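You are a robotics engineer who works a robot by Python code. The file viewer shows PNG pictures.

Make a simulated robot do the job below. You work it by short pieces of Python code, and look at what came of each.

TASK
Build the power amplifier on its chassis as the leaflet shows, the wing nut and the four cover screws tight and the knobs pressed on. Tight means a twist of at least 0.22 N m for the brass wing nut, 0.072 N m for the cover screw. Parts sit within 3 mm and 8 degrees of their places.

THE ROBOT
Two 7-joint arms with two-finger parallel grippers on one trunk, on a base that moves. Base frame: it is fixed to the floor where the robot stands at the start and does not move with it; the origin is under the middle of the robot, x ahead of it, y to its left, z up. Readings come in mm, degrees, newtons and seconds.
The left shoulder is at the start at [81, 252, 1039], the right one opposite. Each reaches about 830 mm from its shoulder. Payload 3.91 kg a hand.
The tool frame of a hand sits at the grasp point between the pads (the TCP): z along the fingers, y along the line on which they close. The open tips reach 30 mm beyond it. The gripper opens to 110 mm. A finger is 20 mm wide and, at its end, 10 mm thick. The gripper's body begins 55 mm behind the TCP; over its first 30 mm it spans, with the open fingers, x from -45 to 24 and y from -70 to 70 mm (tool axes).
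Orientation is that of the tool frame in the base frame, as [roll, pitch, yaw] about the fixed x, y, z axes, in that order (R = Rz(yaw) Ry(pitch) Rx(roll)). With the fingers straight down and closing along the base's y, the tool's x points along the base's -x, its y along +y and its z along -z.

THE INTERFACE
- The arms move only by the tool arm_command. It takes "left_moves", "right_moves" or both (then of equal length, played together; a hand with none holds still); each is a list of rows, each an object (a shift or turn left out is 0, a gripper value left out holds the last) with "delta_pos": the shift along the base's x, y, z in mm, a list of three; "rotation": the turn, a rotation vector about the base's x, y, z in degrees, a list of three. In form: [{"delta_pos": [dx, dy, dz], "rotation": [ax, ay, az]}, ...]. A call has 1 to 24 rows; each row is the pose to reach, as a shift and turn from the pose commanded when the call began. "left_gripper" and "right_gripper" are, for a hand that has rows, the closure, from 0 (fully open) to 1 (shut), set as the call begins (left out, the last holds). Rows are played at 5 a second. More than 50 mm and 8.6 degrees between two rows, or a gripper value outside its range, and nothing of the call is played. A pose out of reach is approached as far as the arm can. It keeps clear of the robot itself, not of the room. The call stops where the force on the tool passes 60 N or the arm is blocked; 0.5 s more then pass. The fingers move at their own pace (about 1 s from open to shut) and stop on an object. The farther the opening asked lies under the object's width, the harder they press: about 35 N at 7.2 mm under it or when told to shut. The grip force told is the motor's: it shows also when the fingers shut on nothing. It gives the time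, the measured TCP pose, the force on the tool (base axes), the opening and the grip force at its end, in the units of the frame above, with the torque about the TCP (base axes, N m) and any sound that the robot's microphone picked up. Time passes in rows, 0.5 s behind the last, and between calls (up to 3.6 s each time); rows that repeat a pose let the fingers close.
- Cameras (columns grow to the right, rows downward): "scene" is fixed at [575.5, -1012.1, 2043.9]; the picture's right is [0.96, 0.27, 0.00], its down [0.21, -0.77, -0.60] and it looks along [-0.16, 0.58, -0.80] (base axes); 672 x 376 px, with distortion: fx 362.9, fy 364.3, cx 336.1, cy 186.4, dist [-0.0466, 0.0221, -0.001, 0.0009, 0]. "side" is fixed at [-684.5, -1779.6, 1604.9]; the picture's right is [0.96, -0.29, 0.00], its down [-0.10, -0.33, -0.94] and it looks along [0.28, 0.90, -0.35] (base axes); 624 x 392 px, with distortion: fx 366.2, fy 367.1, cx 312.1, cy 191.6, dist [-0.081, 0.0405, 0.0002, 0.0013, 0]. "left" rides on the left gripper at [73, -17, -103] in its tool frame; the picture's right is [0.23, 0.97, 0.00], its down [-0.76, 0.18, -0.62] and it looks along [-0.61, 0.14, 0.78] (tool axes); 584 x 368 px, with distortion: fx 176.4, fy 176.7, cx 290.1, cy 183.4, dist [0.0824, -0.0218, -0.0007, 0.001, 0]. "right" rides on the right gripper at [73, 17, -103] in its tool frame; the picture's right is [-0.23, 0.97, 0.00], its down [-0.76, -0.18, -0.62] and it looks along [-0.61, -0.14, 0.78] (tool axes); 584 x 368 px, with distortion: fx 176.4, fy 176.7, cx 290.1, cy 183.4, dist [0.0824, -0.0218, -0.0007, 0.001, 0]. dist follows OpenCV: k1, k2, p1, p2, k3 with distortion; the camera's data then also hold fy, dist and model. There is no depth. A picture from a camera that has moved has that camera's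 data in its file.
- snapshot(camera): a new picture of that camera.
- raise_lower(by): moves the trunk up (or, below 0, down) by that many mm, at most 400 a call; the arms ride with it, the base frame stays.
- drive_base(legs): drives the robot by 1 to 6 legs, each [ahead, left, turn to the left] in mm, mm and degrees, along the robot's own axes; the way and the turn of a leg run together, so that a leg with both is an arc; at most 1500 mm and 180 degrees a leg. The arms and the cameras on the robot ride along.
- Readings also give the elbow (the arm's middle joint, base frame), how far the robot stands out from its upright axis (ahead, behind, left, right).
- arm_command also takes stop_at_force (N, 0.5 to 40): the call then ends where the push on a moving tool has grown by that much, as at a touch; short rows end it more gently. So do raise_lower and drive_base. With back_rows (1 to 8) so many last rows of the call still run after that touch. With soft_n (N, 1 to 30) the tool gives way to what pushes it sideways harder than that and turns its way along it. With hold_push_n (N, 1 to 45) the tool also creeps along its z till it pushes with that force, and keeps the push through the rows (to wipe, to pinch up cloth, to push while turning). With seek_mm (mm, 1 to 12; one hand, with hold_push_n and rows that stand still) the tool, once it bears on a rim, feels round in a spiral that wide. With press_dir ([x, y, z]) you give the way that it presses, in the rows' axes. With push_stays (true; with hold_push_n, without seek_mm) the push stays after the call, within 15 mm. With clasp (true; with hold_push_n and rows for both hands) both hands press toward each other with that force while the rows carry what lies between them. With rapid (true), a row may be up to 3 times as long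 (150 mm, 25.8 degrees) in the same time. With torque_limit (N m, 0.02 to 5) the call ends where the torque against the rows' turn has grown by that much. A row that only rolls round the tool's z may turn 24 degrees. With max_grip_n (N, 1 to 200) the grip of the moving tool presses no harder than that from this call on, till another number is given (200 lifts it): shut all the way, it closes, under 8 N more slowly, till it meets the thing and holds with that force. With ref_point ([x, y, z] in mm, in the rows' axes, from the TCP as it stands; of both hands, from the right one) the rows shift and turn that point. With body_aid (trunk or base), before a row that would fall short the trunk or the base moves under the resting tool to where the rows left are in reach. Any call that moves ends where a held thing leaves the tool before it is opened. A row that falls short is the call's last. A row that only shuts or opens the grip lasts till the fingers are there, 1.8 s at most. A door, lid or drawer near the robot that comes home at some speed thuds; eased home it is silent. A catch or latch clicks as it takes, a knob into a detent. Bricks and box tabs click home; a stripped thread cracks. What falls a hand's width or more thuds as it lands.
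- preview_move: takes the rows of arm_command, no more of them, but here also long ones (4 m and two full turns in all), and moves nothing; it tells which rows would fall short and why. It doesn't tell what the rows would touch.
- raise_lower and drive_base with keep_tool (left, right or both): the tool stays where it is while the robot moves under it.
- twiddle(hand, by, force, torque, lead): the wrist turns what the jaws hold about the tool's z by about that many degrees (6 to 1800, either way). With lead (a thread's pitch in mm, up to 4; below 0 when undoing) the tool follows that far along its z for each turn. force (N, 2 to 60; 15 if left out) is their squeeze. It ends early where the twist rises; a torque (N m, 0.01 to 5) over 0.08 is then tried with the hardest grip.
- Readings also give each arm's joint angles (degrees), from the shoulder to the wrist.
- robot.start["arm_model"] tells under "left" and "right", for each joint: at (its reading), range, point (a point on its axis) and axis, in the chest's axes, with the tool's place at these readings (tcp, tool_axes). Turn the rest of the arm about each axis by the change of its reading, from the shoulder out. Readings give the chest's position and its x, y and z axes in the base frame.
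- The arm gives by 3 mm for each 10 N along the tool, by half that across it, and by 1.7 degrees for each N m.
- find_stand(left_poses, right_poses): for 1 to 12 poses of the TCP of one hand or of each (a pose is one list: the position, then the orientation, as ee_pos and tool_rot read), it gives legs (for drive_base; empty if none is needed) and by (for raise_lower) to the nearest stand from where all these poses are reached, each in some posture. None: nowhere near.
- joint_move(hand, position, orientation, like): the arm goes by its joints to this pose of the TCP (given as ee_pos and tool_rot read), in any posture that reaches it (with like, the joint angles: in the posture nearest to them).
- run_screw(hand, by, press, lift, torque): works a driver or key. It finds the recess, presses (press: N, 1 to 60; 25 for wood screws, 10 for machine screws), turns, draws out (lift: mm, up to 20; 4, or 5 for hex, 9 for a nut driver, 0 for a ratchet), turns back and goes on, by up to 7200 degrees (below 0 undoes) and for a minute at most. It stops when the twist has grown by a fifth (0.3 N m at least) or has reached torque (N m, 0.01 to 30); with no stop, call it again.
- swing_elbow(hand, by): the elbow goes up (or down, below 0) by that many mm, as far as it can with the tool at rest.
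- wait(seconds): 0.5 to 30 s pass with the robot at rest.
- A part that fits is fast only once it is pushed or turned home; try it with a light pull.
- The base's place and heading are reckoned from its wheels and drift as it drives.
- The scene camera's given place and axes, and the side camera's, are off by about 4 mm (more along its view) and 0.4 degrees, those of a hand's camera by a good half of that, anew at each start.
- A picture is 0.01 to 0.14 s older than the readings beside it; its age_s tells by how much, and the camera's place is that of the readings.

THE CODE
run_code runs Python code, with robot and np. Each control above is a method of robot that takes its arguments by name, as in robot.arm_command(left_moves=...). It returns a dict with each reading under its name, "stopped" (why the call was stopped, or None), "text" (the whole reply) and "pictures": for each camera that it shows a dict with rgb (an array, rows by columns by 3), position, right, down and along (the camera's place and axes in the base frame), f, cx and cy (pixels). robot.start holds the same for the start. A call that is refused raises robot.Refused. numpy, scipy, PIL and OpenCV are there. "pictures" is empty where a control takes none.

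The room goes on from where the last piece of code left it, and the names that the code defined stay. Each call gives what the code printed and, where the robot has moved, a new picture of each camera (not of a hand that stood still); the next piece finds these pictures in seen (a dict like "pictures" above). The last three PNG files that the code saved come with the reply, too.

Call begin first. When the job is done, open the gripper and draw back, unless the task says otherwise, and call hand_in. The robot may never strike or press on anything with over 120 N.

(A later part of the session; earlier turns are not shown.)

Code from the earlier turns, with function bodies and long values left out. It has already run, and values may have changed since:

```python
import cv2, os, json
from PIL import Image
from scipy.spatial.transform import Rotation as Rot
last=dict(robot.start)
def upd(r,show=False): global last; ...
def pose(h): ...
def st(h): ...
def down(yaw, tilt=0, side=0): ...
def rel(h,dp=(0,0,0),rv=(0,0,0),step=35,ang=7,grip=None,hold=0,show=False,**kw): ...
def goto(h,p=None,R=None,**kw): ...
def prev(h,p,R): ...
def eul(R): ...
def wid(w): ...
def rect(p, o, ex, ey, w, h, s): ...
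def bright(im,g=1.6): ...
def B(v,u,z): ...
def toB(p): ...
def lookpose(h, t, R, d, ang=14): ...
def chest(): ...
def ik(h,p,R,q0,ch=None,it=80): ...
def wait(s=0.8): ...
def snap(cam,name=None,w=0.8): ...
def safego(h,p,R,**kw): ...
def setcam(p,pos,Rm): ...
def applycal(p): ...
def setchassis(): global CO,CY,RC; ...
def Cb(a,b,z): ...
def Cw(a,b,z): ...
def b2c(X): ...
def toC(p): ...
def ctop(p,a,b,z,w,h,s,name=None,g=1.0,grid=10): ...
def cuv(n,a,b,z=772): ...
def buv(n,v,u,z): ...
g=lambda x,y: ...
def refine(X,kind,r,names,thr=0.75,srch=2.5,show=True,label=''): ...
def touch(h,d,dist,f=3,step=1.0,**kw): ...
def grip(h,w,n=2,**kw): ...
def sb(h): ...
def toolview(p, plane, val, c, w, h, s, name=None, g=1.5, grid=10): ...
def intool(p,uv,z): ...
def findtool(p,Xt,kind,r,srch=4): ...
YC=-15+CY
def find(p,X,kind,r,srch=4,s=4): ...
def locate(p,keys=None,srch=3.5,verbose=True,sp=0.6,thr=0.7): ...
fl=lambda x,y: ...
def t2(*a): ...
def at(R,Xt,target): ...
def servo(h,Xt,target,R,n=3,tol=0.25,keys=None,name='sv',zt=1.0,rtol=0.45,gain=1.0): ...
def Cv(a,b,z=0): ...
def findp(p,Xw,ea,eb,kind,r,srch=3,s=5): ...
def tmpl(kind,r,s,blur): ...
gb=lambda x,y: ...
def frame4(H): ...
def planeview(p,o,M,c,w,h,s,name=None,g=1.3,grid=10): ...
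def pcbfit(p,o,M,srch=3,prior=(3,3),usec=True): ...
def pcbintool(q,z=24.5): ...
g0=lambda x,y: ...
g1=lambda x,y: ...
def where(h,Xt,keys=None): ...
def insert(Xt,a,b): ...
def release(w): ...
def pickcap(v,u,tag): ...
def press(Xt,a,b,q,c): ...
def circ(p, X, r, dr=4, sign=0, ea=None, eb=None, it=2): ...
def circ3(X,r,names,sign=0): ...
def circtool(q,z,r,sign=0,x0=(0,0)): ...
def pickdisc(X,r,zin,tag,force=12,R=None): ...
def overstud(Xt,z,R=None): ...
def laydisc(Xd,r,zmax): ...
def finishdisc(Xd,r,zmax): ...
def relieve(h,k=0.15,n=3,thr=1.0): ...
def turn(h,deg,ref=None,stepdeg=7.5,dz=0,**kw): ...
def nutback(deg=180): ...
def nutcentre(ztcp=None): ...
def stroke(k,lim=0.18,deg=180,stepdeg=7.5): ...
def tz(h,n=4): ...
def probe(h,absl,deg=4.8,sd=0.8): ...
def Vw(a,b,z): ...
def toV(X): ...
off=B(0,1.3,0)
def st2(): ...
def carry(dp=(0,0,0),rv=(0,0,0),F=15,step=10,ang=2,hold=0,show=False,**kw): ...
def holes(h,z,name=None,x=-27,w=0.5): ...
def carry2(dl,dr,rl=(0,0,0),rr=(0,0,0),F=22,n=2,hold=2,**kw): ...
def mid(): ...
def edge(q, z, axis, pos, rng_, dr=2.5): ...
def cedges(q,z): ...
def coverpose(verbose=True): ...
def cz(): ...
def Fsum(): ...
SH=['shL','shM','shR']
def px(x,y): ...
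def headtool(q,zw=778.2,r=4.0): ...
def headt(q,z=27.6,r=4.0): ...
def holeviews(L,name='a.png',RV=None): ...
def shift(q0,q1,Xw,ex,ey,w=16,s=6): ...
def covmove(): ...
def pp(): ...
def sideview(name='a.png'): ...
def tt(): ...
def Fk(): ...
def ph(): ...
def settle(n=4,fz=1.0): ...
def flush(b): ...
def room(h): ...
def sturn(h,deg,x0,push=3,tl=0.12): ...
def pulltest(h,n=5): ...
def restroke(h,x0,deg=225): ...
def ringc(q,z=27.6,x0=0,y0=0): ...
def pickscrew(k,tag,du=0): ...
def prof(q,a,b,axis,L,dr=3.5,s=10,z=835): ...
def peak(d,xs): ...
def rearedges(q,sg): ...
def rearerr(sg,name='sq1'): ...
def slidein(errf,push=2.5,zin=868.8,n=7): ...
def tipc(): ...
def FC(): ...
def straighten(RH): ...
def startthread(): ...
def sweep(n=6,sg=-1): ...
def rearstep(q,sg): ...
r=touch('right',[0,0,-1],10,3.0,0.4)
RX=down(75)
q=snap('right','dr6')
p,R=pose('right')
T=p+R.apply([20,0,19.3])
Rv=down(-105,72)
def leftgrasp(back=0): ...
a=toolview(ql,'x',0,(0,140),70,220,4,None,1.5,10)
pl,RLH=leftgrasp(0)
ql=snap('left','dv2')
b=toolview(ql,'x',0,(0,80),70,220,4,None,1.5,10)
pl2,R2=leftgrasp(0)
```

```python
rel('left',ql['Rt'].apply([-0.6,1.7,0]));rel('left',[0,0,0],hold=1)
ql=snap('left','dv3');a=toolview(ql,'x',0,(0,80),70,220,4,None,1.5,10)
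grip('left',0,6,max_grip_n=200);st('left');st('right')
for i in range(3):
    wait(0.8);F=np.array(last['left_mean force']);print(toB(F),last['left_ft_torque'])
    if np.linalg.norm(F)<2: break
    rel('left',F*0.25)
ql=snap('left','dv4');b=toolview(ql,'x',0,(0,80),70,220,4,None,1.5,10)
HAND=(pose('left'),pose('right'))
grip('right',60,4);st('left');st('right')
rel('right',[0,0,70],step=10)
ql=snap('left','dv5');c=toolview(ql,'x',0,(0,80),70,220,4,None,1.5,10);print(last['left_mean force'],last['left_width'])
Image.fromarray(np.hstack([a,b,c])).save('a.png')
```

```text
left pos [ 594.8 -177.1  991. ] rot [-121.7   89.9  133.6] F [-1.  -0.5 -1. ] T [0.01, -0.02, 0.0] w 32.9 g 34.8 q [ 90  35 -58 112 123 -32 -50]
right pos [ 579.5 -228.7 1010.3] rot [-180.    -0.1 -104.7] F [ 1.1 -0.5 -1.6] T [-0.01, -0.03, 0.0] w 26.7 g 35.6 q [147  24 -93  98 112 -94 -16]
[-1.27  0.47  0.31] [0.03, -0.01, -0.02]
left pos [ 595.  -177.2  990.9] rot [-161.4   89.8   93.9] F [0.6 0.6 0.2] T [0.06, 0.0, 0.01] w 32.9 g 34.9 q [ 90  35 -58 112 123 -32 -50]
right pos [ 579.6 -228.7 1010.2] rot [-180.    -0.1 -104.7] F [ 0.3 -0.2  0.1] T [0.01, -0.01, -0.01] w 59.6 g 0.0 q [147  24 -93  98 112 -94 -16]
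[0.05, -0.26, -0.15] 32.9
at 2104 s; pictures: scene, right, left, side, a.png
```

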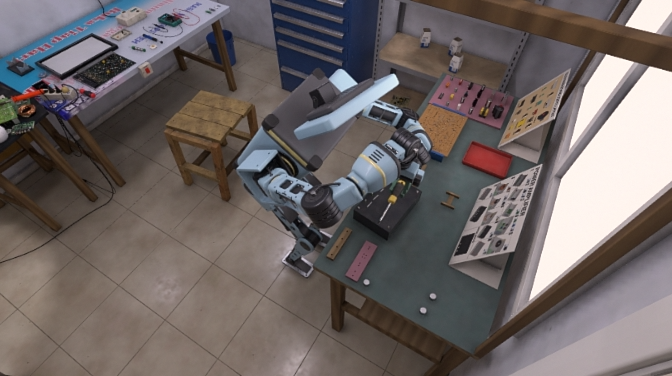

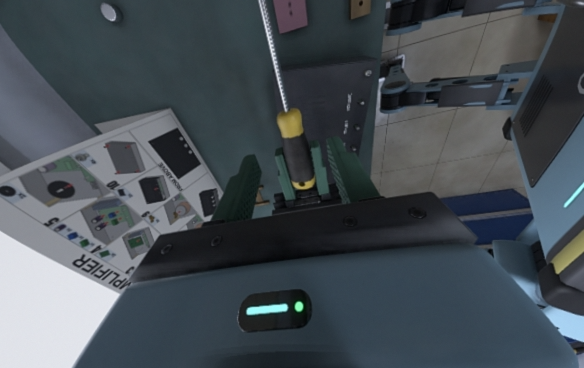

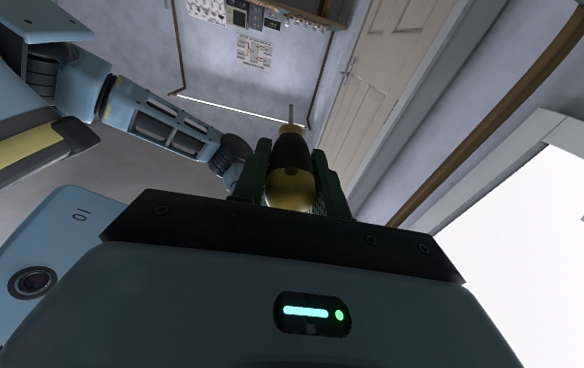

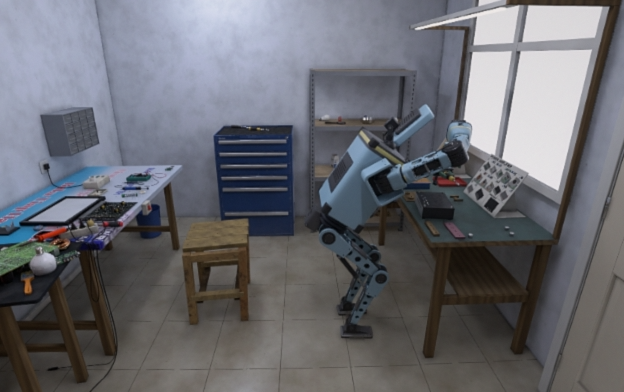

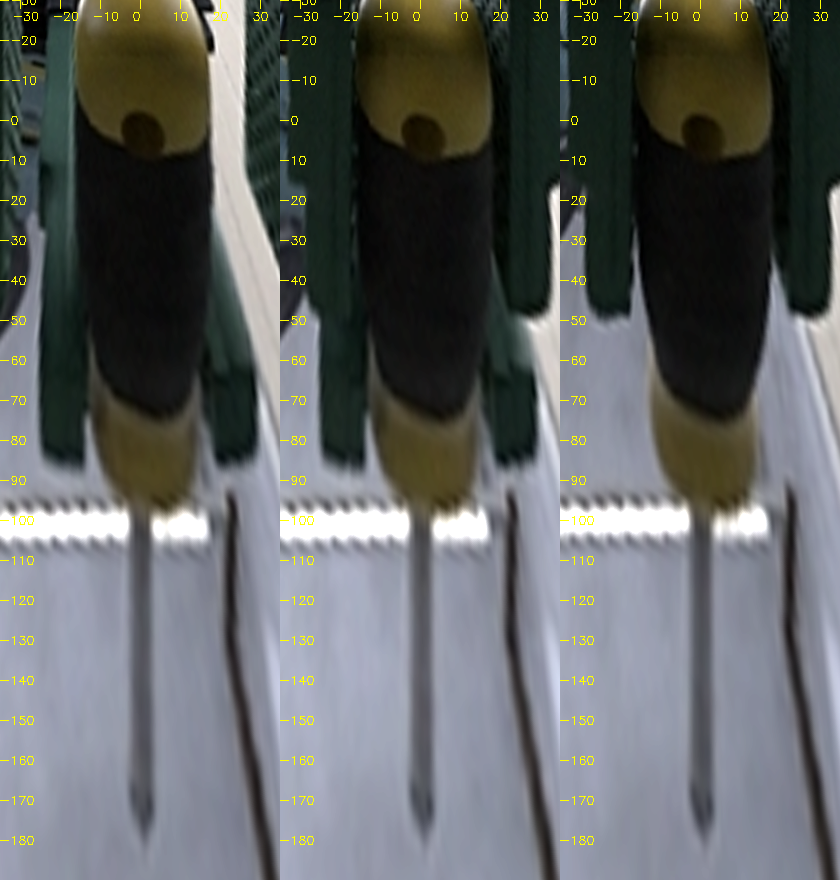

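```python
goto('right',B(600,-330,1080),down(60),step=30)
goto('left',B(620,120,1090),down(-105,45),step=25)
goto('left',B(620,100,1080),down(-105),step=25);st('left');print(room('left'))
SC=dict(FR=(-72,-108),BR=(72,-108),FL=(-72,108),BL=(72,108))
for nm,(a,b) in SC.items():
    p=Cw(a,b,1020);q_,e,m,el=ik('left',p,down(-105),last['left_joint angles']);print(nm,q_.round(),round(e,1),round(m),el.round(),prev('left',p,down(-105))[:200])
print(last['text'][-420:])
```

```text
left pos [ 623.7  -66.2 1079.8] rot [-179.9    0.3   75.1] F [ 0.4  1.  -1.3] T [0.01, 0.03, -0.01] w 32.9 g 34.7 q [ 146   25  -81   93  113 -106  -17]
[150.0, -200.0]
FR [146.   1. -81. 101. 114. -94.  12.] 0.0 21 [ 526.  230. 1175.] every row is in reach
BR [144.  -6. -88.  68. 109. -97. -15.] 0.0 17 [ 526.  190. 1162.] every row is in reach
FL [145.  39. -82. 122. 116. -98.  -4.] 0.0 17 [ 475.  439. 1153.] every row is in reach
BL [144.  27. -91.  91. 109. -98. -25.] 0.0 17 [ 508.  379. 1156.] every row is in reach
oint angles: [155.8, 59.4, -92.2, 103.2, 112.8, -110.7, -27.2]
right_elbow: [241.7, -607.3, 1149.0]
left joints allow a turn about the tool's z of: [150.0, -200.0]
trunk travel left (down, up): [-304.0, 210.0]
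robot x, y, heading: [138.2, -36.1, -14.7]
stands out: [536.0, 315.0, 435.0, 592.0]
chest position: [196.6, -52.1, 1055.5]
chest axes: [[0.808, -0.213, -0.5494], [0.2549, 0.967, 0.0], [0.5312, -0.1401, 0.8356]]
at 2110 s; pictures: scene, right, left, side
```

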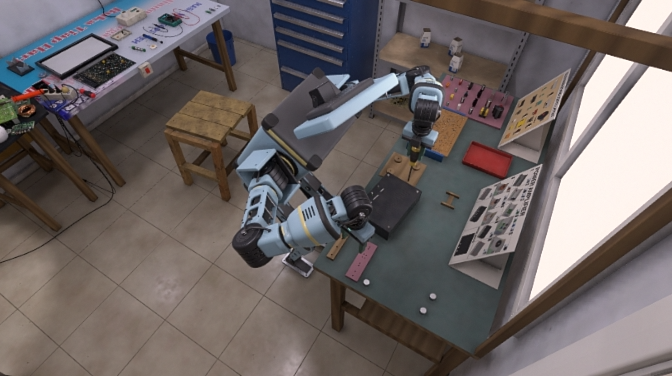

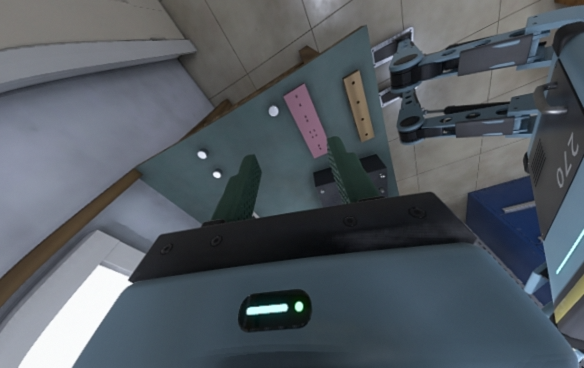

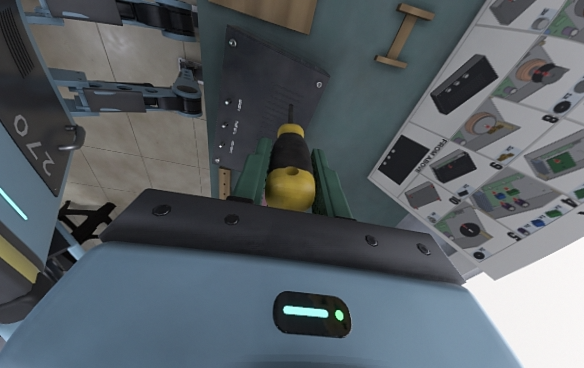

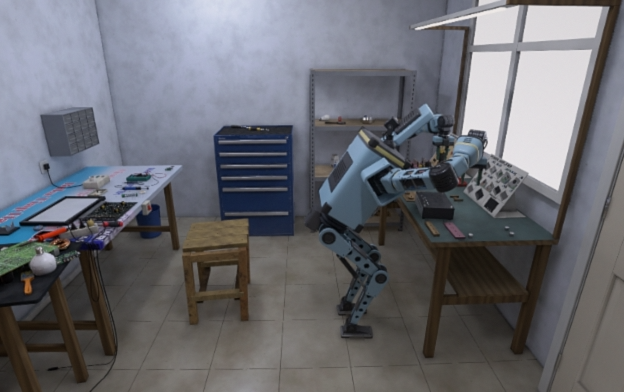

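```python
DT=np.array([0.6,0.5,176.3]);RDV=down(-105)
goto('left',at(RDV,DT,Cw(-72,-108,875))+off,RDV,step=25)
Ro=down(YC+90,48);po=lookpose('right',Cw(-72,-108,842),Ro,205,ang=12);print(toC(po))
if safego('right',po+Cv(0,-60,40),Ro,grip=wid(108),step=25):
    safego('right',po,Ro,step=12,stop_at_force=8)
goto('left',at(RDV,DT,Cw(-72,-108,847))+off,RDV,step=6,stop_at_force=5)
def drview(a,b,name='a.png'):
    ql=snap('left','dl');qr=snap('right','drr',0);locate(ql,SH,srch=4);locate(qr,SH,srch=4)
    t=toC(ql['pt']+ql['Rt'].apply(DT));print('tip by left',t)
    A=ctop(ql,a,b,839,36,36,14,None,1.6,4)
    Bm=bright(rect(qr,Cw(a,b,845),Cv(1,0,0),[0,0,-1],36,36,14),1.6).copy();Bm[::6,252]=(255,0,0);Bm[252,::6]=(255,0,0)
    Image.fromarray(np.hstack([A,Bm])).save(name);return ql,qr,t
ql,qr,t=drview(-72,-108);print(toC(qr['position']))
```

```text
[ -55.   -160.14  929.83]
located ['shM', 'shR'] [-1.49 -0.67  0.14] res px 0.14
no landmarks
tip by left [ -72.27 -107.93  847.47]
[ -72.15 -289.61  943.2 ]
at 2120 s; pictures: scene, right, left, side, a.png
```

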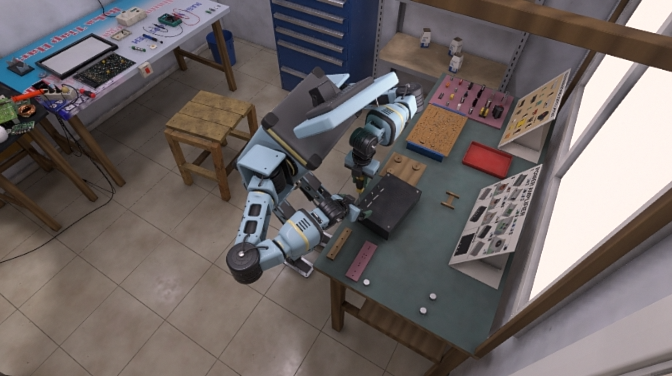

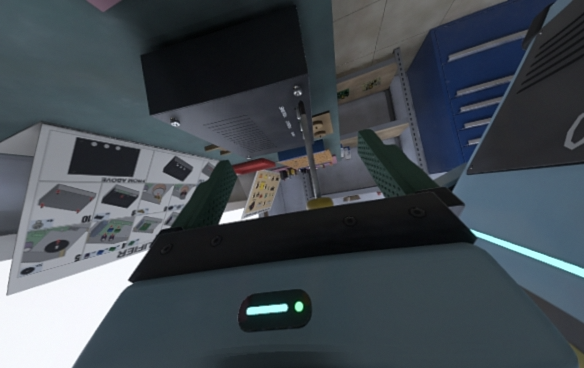

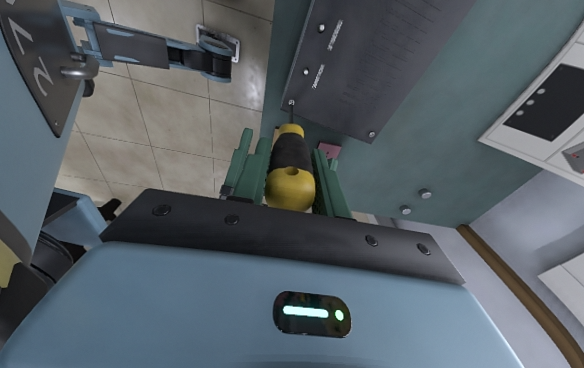

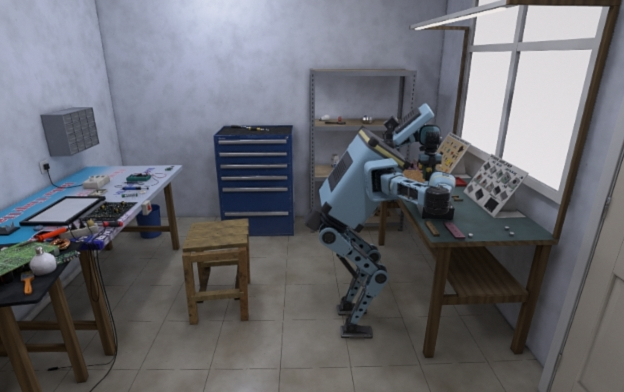

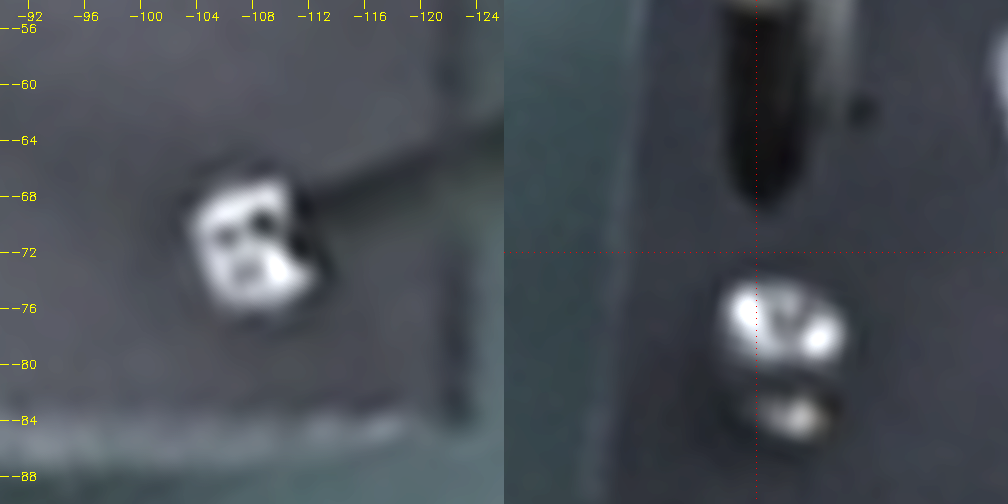

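```python
rel('left',Cv(1.0,0,-1.5))
rel('right',Cv(0,-25,0))
r=upd(robot.run_screw(hand='left',by=1800,press=10,torque=0.13));print(r['text'])
```

```text
Traceback (most recent call last):
  File "code185", line 3, in <module>
    r=upd(robot.run_screw(hand='left',by=1800,press=10,torque=0.13));print(r['text'])
          ~~~~~~~~~~~~~~~^^^^^^^^^^^^^^^^^^^^^^^^^^^^^^^^^^^^^^^^^^
Refused: null is not a number from 0 to 20
at 2121 s; pictures: scene, right, side
```

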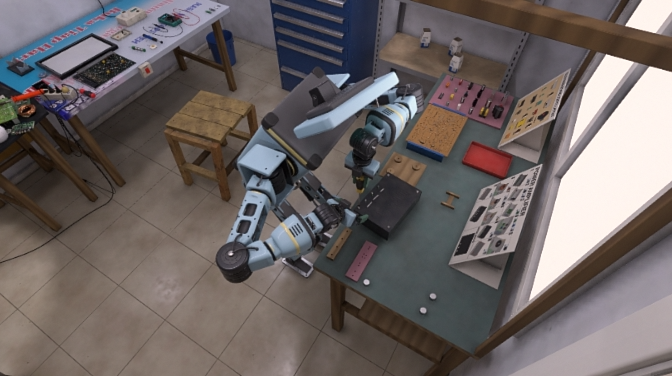

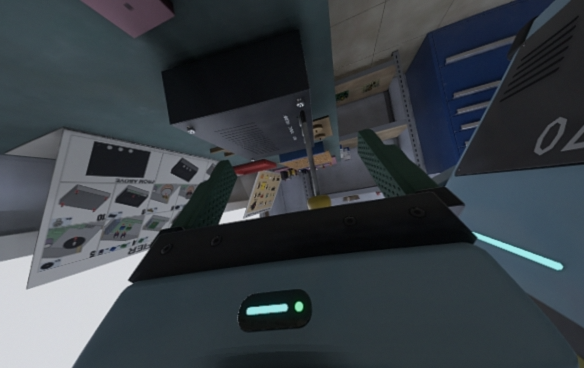

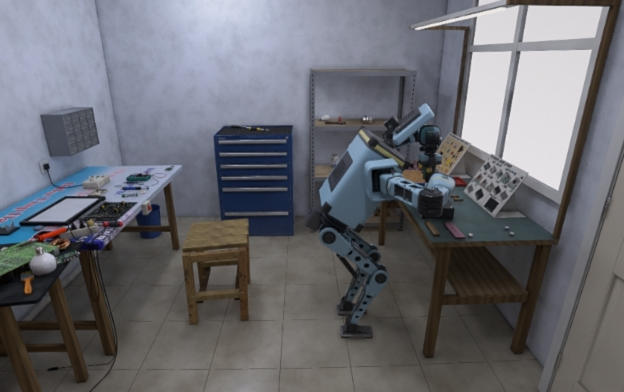

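```python
r=upd(robot.run_screw(hand='left',by=1800,press=10,lift=4,torque=0.13));print(r['text'])
ql,qr,t=drview(-72,-108)
```

```text
clock: 2182.2
left_ee_pos: [453.3, -196.6, 1015.7]
left_tool_rot: [-179.6, 0.1, -71.5]
left_contact_force: [0.7, -0.8, -1.0]
left_ft_torque: [0.01, -0.01, 0.02]
left_width: 32.9
left_gripper_force: 35.3
left_joint angles: [125.8, -4.8, -64.2, 101.3, 98.0, -114.7, -128.4]
left_elbow: [582.0, 51.0, 1076.6]
right_ee_pos: [437.6, -278.1, 929.5]
right_tool_rot: [179.7, 48.2, -113.5]
right_contact_force: [0.2, 0.2, -0.5]
right_ft_torque: [-0.02, 0.01, -0.01]
right_width: 107.6
right_gripper_force: 0.2
right_joint angles: [132.6, 76.3, -97.7, 143.8, 108.5, -42.9, -21.3]
right_elbow: [173.1, -630.8, 1060.4]
trunk travel left (down, up): [-309.0, 205.0]
robot x, y, heading: [138.2, -36.1, -14.7]
stands out: [468.0, 314.0, 312.0, 633.0]
chest position: [195.5, -52.1, 1058.3]
chest axes: [[0.8094, -0.2134, -0.5471], [0.2549, 0.967, 0.0], [0.529, -0.1395, 0.8371]]
turned: 746.0
located ['shM', 'shR'] [-0.59 -2.   -0.35] res px 0.15
no landmarks
tip by left [ -71.49 -108.1   839.01]
at 2183 s; pictures: scene, left, side, a.png
```

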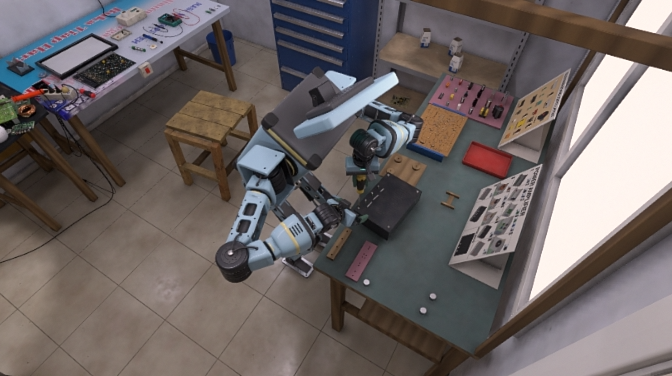

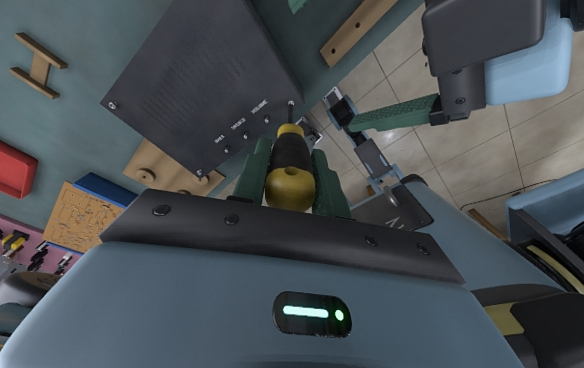

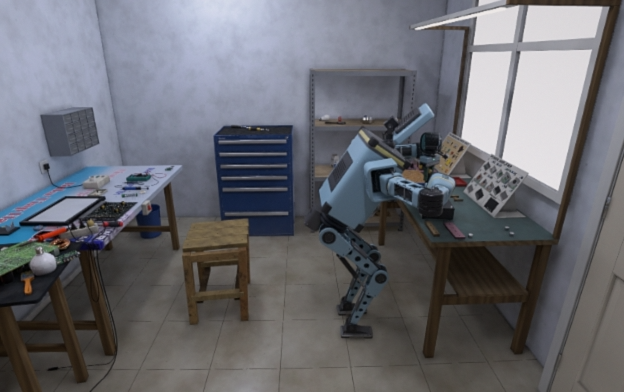

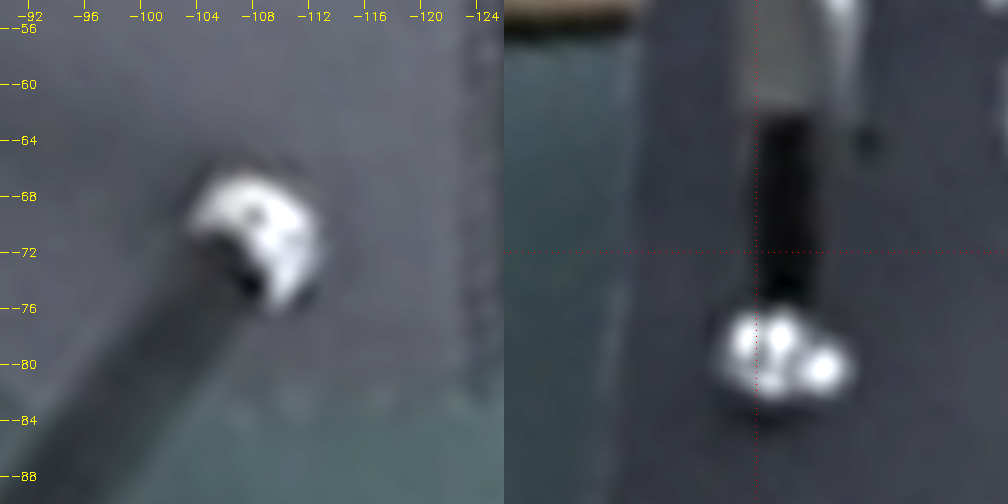

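```python
rel('left',[0,0,4])
def runs(tq=0.13,by=1800):
    r=upd(robot.run_screw(hand='left',by=by,press=10,lift=4,torque=tq))
    L=r['text'].split('\n');i=[k for k,l in enumerate(L) if l.startswith('chest axes')][0]
    print('clock',r['clock'],'z',r['left_ee_pos'][2],'F',r['left_contact_force'],'T',r['left_ft_torque'],'stopped',r['stopped'],L[i+1:],[l for l in L[:2] if not l.startswith(('clock','left_ee'))]);return r
r=runs()
ql,qr,t=drview(-72,-108)
```

```text
STOPPED: the twist has grown
clock 2210.6 z 1011.0 F [-1.2, -0.3, -0.5] T [0.01, 0.0, 0.0] stopped the twist has grown ['turned: 55.0', 'stopped: the twist has grown'] []
located ['shL', 'shM', 'shR'] [-0.42 -1.95 -0.05] res px 0.07
no landmarks
tip by left [ -71.25 -108.7   834.61]
at 2211 s; pictures: scene, left, side, a.png
```

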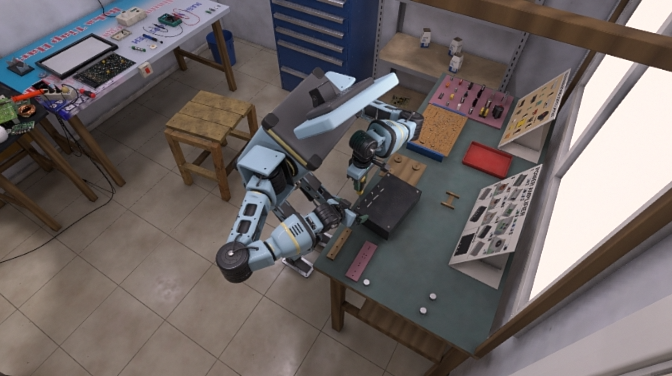

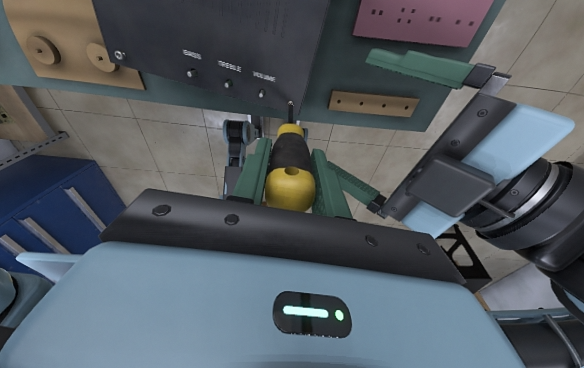

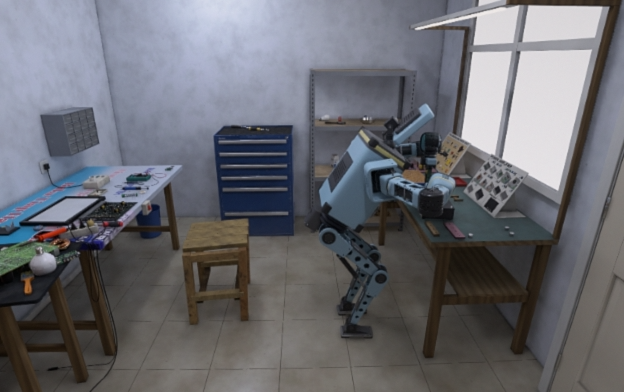

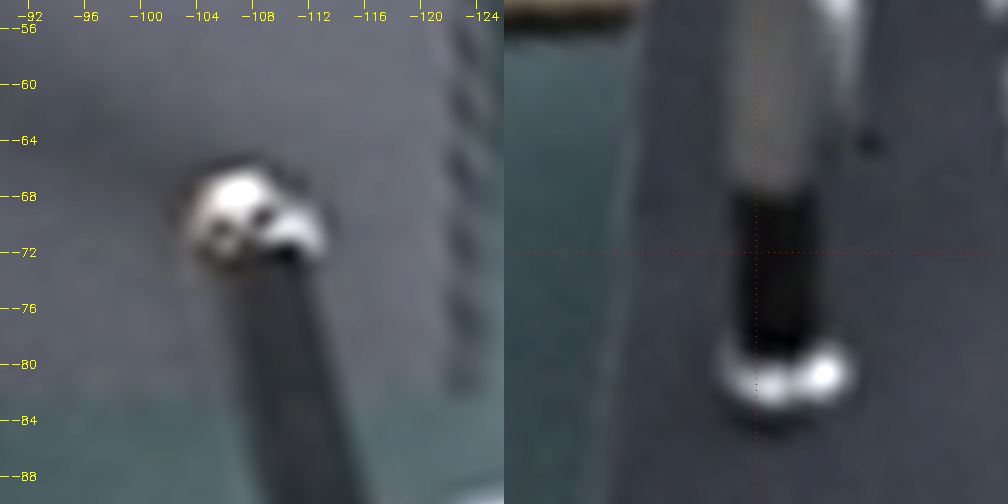

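```python
def verify(lim=0.12):
    rel('left',[0,0,0],hold=6,hold_push_n=10);print('room',room('left'),'z',last['left_ee_pos'][2],last['left_mean force'])
    if room('left')[0]<25: print('no room');return
    y0=last['left_tool_rot'][2];tot=0
    for i in range(8):
        ref=pose('left')[1].apply(DT)
        r=turn('left',2.0,ref,0.34,hold_push_n=10,torque_limit=0.2);tot+=2
        ts=[last['left_ft_torque'][2]]
        for k in range(3):
            rel('left',[0,0,0],hold=0,hold_push_n=10);ts.append(last['left_ft_torque'][2])
        print(tot,ts,'yaw',round(y0-last['left_tool_rot'][2],1),'z',last['left_ee_pos'][2],last['left_contact_force'],r['stopped'])
        if np.mean(ts)>lim or r['stopped']: break
verify(0.1)
```

```text
room [90.0, -260.0] z 1011.0 [-0.04, 0.36, 8.39]
2 [0.05, 0.04, 0.01, 0.04] yaw 1.6 z 1010.7 [-0.5, 0.1, 8.7] None
4 [0.1, 0.08, 0.12, 0.14] yaw 3.6 z 1010.2 [-1.3, 0.6, 8.8] None
at 2218 s; pictures: scene, left, side
```

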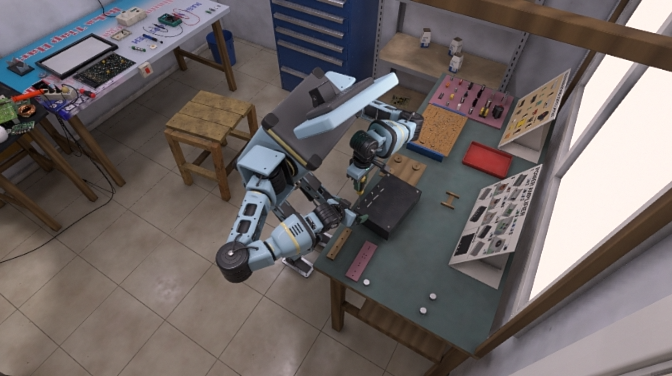

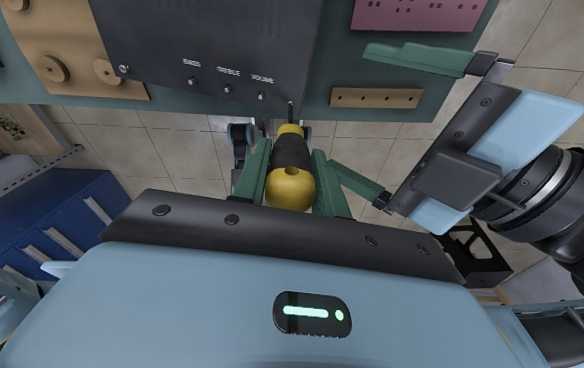

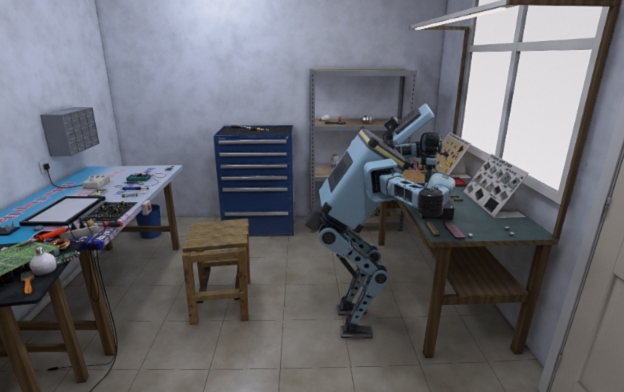

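```python
def finish(extra=1.5):
    ref=pose('left')[1].apply(DT)
    turn('left',extra,ref,0.3,hold_push_n=10,torque_limit=0.2);ts=[last['left_ft_torque'][2]]
    for k in range(4):
        rel('left',[0,0,0],hold_push_n=10);ts.append(last['left_ft_torque'][2])
    print('final twist',ts,round(np.mean(ts),3))
    t=np.mean(ts)
    turn('left',-min(3.5,t/0.04),ref,0.5,hold_push_n=6);print(last['left_ft_torque'])
    rel('left',[0,0,8],step=1);rel('left',[0,0,22],step=8);st('left')
finish()
ql=snap('left','dl2');a=toolview(ql,'x',0,(0,150),30,80,8,None,1.8,10)
def overscrew(nm,z=846.5):
    a,b=SC[nm];R=down(-75)
    goto('left',None,down(-160)) if abs((pose('left')[1]*R.inv()).magnitude())>2.6 else None
    goto('left',at(R,DT,Cw(a,b,872))+OFFL,R,step=25)
    goto('left',at(R,DT,Cw(a,b,z+4))+OFFL,R,step=6,stop_at_force=5);st('left')
OFFL=B(0.6,1.6,0)
overscrew('BL')
ql=snap('left','dl');locate(ql,SH,srch=4);print(toC(ql['pt']+ql['Rt'].apply(DT)))
b=ctop(ql,72,108,839.5,40,40,16,None,1.6,4);c=toolview(ql,'x',0,(0,150),30,80,8,None,1.8,10)
Image.fromarray(np.hstack([a,b,c])).save('a.png')
```

```text
final twist [0.09, 0.05, 0.05, 0.06, 0.01] 0.052
[0.06, -0.02, -0.02]
left pos [ 452.6 -196.7 1038.9] rot [-179.6   -0.4  -26.4] F [-0.4 -0.5 -0.8] T [-0.02, -0.02, 0.01] w 32.9 g 35.6 q [ 143    0  -76   99  112 -100  -88]
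left pos [ 670.1  -57.6 1027.9] rot [179.9   0.1 105.1] F [ 0.4 -0.2 -0.8] T [0.01, -0.02, 0.0] w 32.8 g 34.9 q [149  27 -96  90 113 -95   3]
located ['shL', 'shM', 'shR'] [-0.18 -0.8   0.39] res px 0.17
[ 72.61 107.39 852.19]
at 2232 s; pictures: scene, left, side, a.png
```

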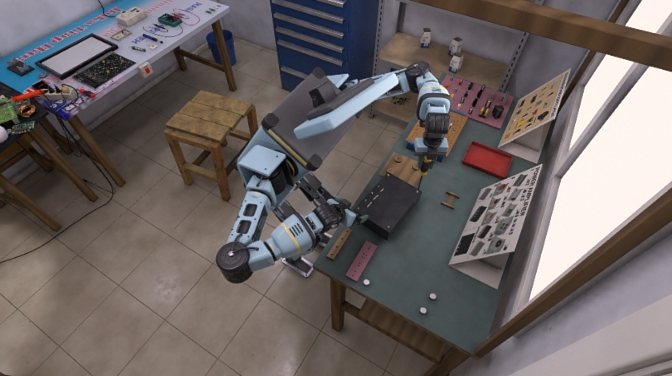

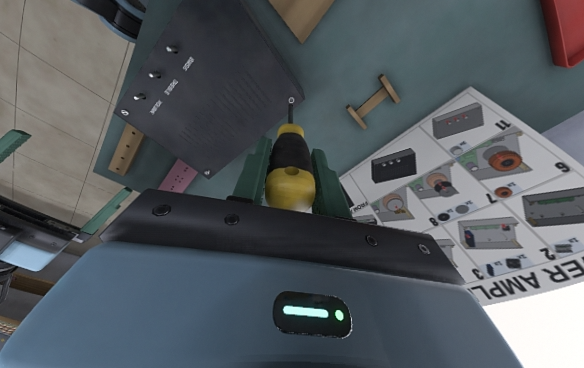

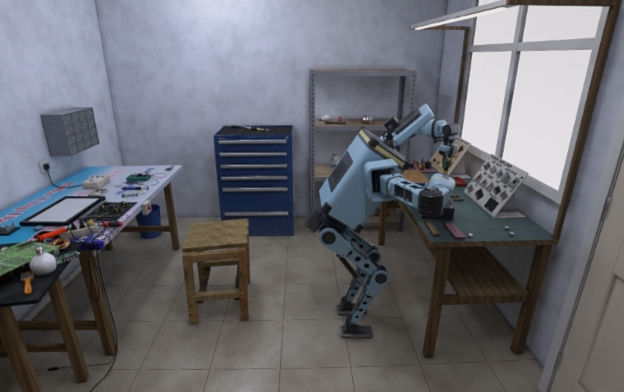

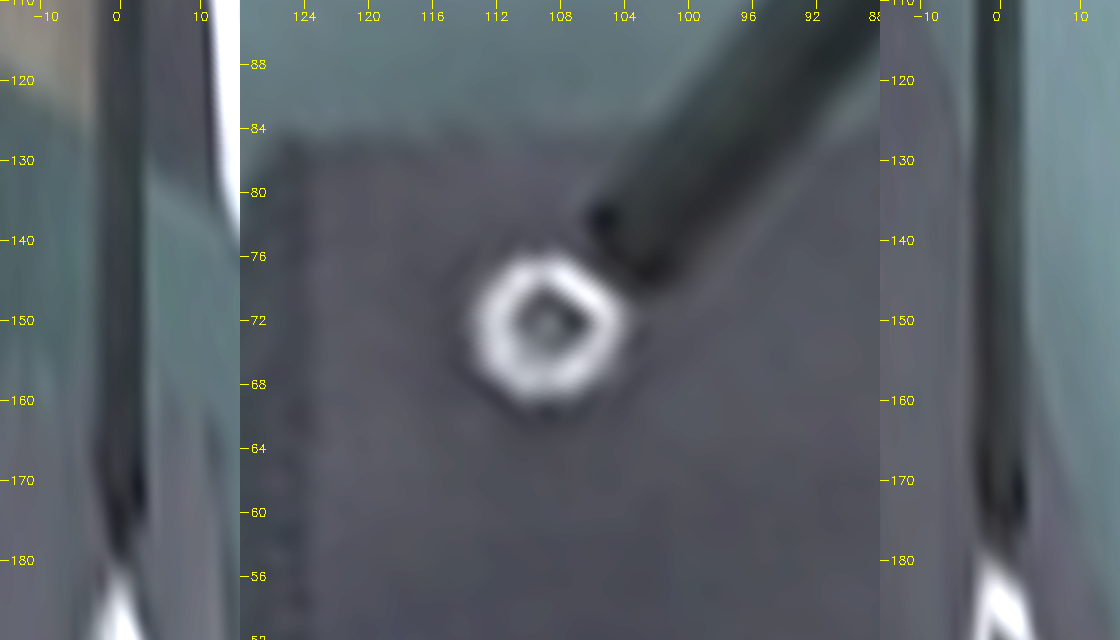

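```python
DT=np.array([1.0,0.0,175.5])
rel('left',Cv(-0.4,1.2,-6))
r=runs()
if not r['stopped']:
    rel('left',[0,0,4]);r=runs()
ql=snap('left','dl');locate(ql,SH,srch=4);print(toC(ql['pt']+ql['Rt'].apply(DT)))
ctop(ql,72,108,838,40,40,16,'a.png',1.6,4);st('left')
```

```text
clock 2291.0 z 1015.8 F [-0.2, -0.2, -0.6] T [0.01, -0.01, 0.03] stopped None ['turned: 801.0'] []
STOPPED: the twist has grown
clock 2334.1 z 1011.3 F [0.4, 0.1, -0.8] T [-0.03, 0.0, 0.01] stopped the twist has grown ['turned: 44.0', 'stopped: the twist has grown'] []
no landmarks
[ 72.18 110.6  835.53]
left pos [ 670.7  -56.3 1011.3] rot [-179.8    0.    21.6] F [ 0.2 -0.4 -0.3] T [-0.05, 0.02, -0.02] w 32.8 g 35.3 q [ 136   27  -80   92  102 -105  -77]
at 2335 s; pictures: scene, left, side, a.png
```

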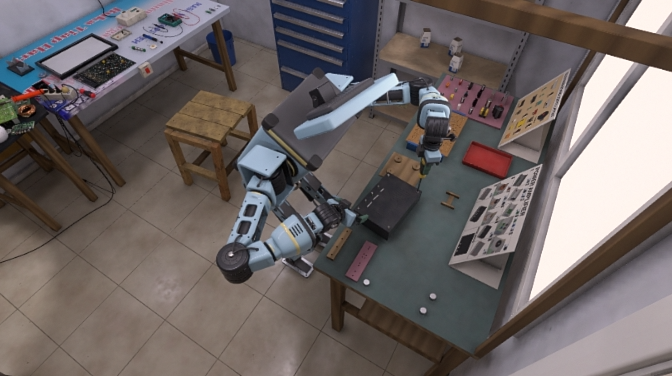

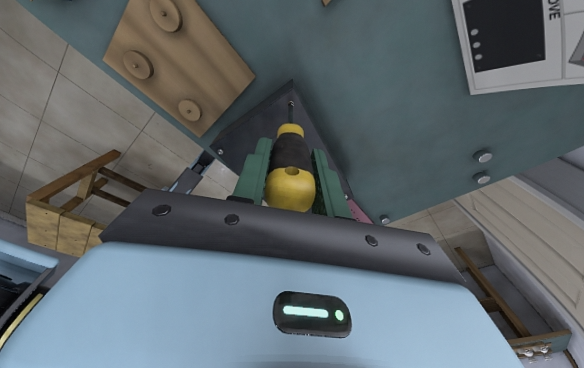

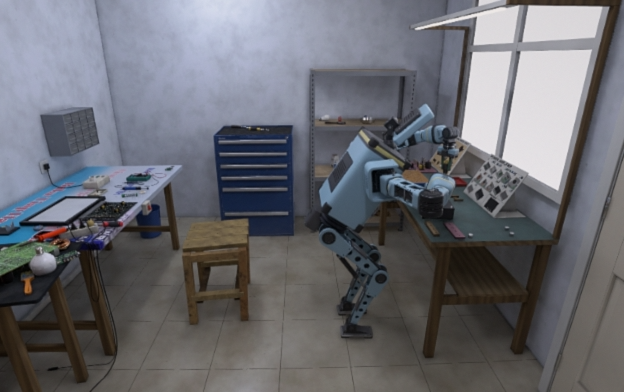

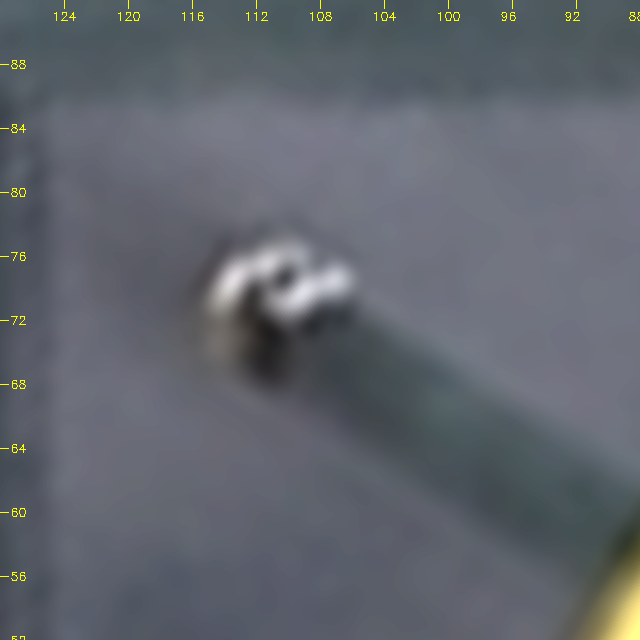

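```python
def verify(lim=0.125,n=8):
    rel('left',[0,0,0],hold=6,hold_push_n=10);print('room',room('left'),'z',last['left_ee_pos'][2],last['left_mean force'])
    if room('left')[0]<30: print('no room');return 0
    y0=last['left_tool_rot'][2];tot=0;best=0
    for i in range(n):
        ref=pose('left')[1].apply(DT)
        r=turn('left',2.0,ref,0.34,hold_push_n=10,torque_limit=0.2);tot+=2
        ts=[last['left_ft_torque'][2]]
        for k in range(3):
            rel('left',[0,0,0],hold=0,hold_push_n=10);ts.append(last['left_ft_torque'][2])
        best=max(best,np.mean(ts))
        print(tot,ts,'yaw',round(y0-last['left_tool_rot'][2],1),'z',last['left_ee_pos'][2],last['left_contact_force'],r['stopped'])
        if np.mean(ts)>lim or r['stopped']: break
    return best
def liftout():
    ref=pose('left')[1].apply(DT)
    turn('left',-1.5,ref,0.5,hold_push_n=6);print(last['left_ft_torque'])
    rel('left',[0,0,8],step=1);rel('left',[0,0,22],step=8)
print(verify())
```

```text
room [90.0, -260.0] z 1011.3 [-0.91, 0.15, 8.77]
2 [0.08, 0.0, 0.04, 0.03] yaw 1.8 z 1011.0 [-0.9, 0.7, 9.2] None
4 [0.05, 0.05, 0.04, 0.04] yaw 3.9 z 1011.0 [-0.6, 1.1, 9.4] None
6 [0.13, 0.08, 0.05, 0.03] yaw 6.1 z 1011.2 [-0.6, 1.1, 9.5] None
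8 [0.1, 0.07, 0.09, 0.05] yaw 7.9 z 1010.2 [-0.4, -0.1, 9.4] None
10 [0.08, 0.1, 0.02, 0.09] yaw 9.9 z 1010.6 [-0.9, 0.5, 10.4] None
12 [0.07, 0.02, 0.04, 0.0] yaw 11.9 z 1010.3 [-0.5, 0.2, 9.7] None
14 [0.08, 0.08, 0.07, 0.09] yaw 13.9 z 1011.0 [-0.2, -0.1, 8.5] None
16 [0.1, 0.06, 0.03, 0.05] yaw 15.7 z 1010.5 [-0.5, -0.1, 10.4] None
0.08
at 2360 s; pictures: scene, left, side
```

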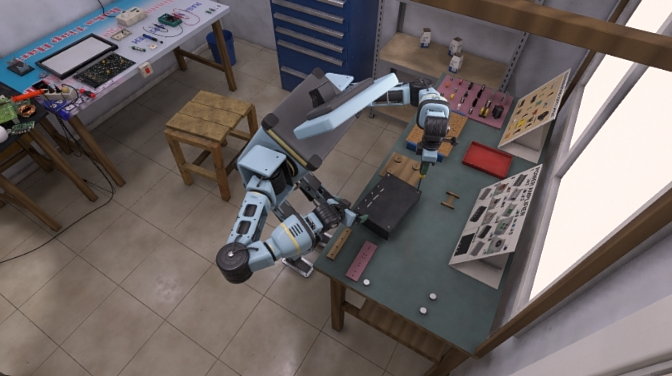

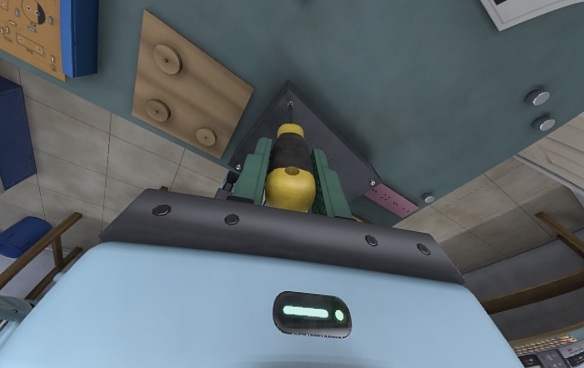

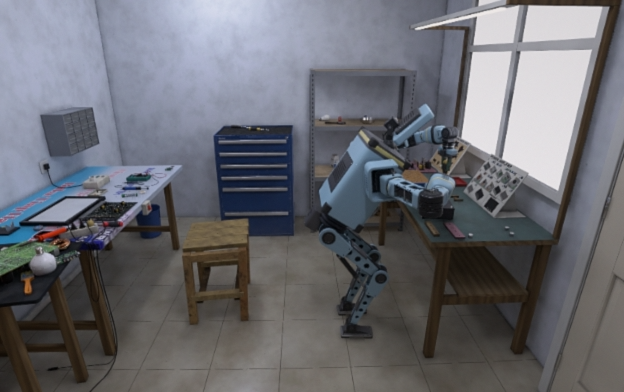

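```python
def probeS(L,deg=9):
    ref=pose('left')[1].apply(DT)
    turn('left',-2.0,ref,0.5,hold_push_n=10);ts=[last['left_ft_torque'][2]]
    for k in range(4): rel('left',[0,0,0],hold_push_n=10);ts.append(last['left_ft_torque'][2])
    t0=np.mean(ts[1:]);y0=last['left_tool_rot'][2]
    r=turn('left',deg,ref,0.6,hold_push_n=10,torque_limit=float(L))
    print('L',L,'t0',round(t0,3),'stopped',bool(r['stopped']),'turned',round(y0-last['left_tool_rot'][2],1),'T',last['left_ft_torque'][2],'z',last['left_ee_pos'][2],'room',room('left'))
    return bool(r['stopped'])
for L in (0.11,0.14,0.17):
    if not probeS(L): break
```

```text
STOPPED: stopped in row 7 (left hand): the torque grew by the amount asked; the commanded pose is now the measured one
L 0.11 t0 0.0 stopped True turned 3.0 T 0.02 z 1011.3 room [80.0, -270.0]
STOPPED: stopped in row 5 (left hand): the torque grew by the amount asked; the commanded pose is now the measured one
L 0.14 t0 -0.025 stopped True turned 1.8 T 0.06 z 1010.2 room [80.0, -270.0]
STOPPED: stopped in row 14 (left hand): the torque grew by the amount asked; the commanded pose is now the measured one
L 0.17 t0 -0.028 stopped True turned 7.1 T 0.04 z 1011.8 room [70.0, -280.0]
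at 2376 s; pictures: scene, left, side
```

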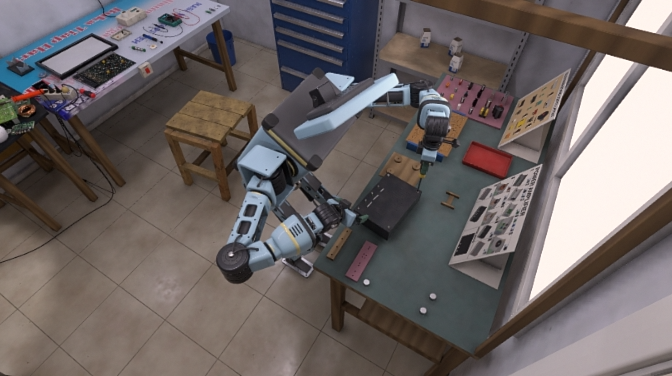

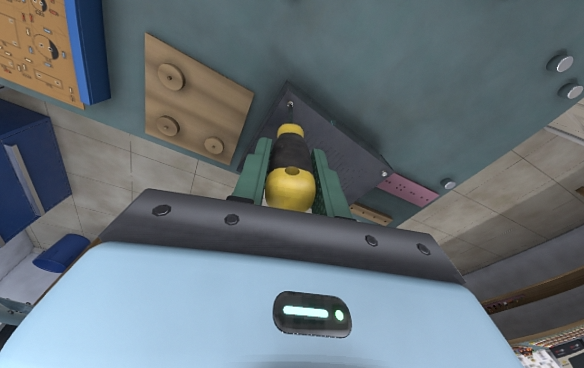

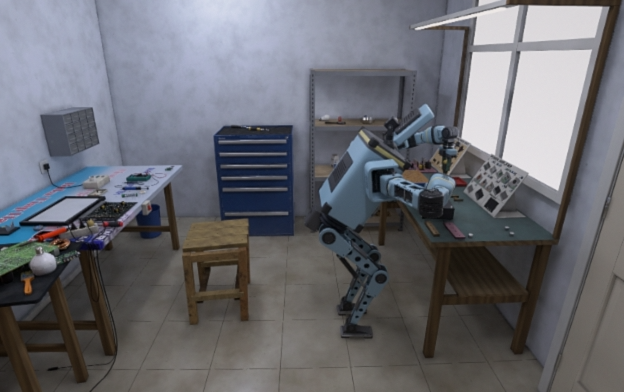

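```python
liftout()
def headpos(q,a,b,z=839.5):
    im=ctop(q,a,b,z,16,16,10,None,1.0,0).astype(float).mean(2)
    m=(im>0.5*(np.percentile(im,98)+np.median(im))).astype(np.uint8)
    hull=cv2.convexHull(np.argwhere(m)[:,::-1].astype(np.int32));M=cv2.moments(hull)
    return np.array([a+7.95-M['m01']/M['m00']/10,b+7.95-M['m10']/M['m00']/10]),round(np.sqrt(M['m00']/np.pi)/10,2)
def aim(nm):
    a,b=SC[nm];overscrew(nm,851)
    ql=snap('left','dl');locate(ql,SH,srch=4);t=toC(ql['pt']+ql['Rt'].apply(DT));hp=headpos(ql,a,b);print(t,hp)
    ctop(ql,a,b,839.5,40,40,16,'a.png',1.6,4);return t,hp
t,hp=aim('FL')
```

```text
[0.02, 0.16, 0.06]
left pos [ 539.6    0.4 1030.5] rot [179.8   0.2 104.9] F [-0.1  1.4 -0.5] T [-0.01, -0.06, -0.02] w 32.6 g 34.9 q [154  39 -90 121 120 -94  23]
no landmarks
[-70.54 109.98 854.77] (array([-72.03, 108.86]), np.float64(3.53))
at 2386 s; pictures: scene, left, side, a.png
```

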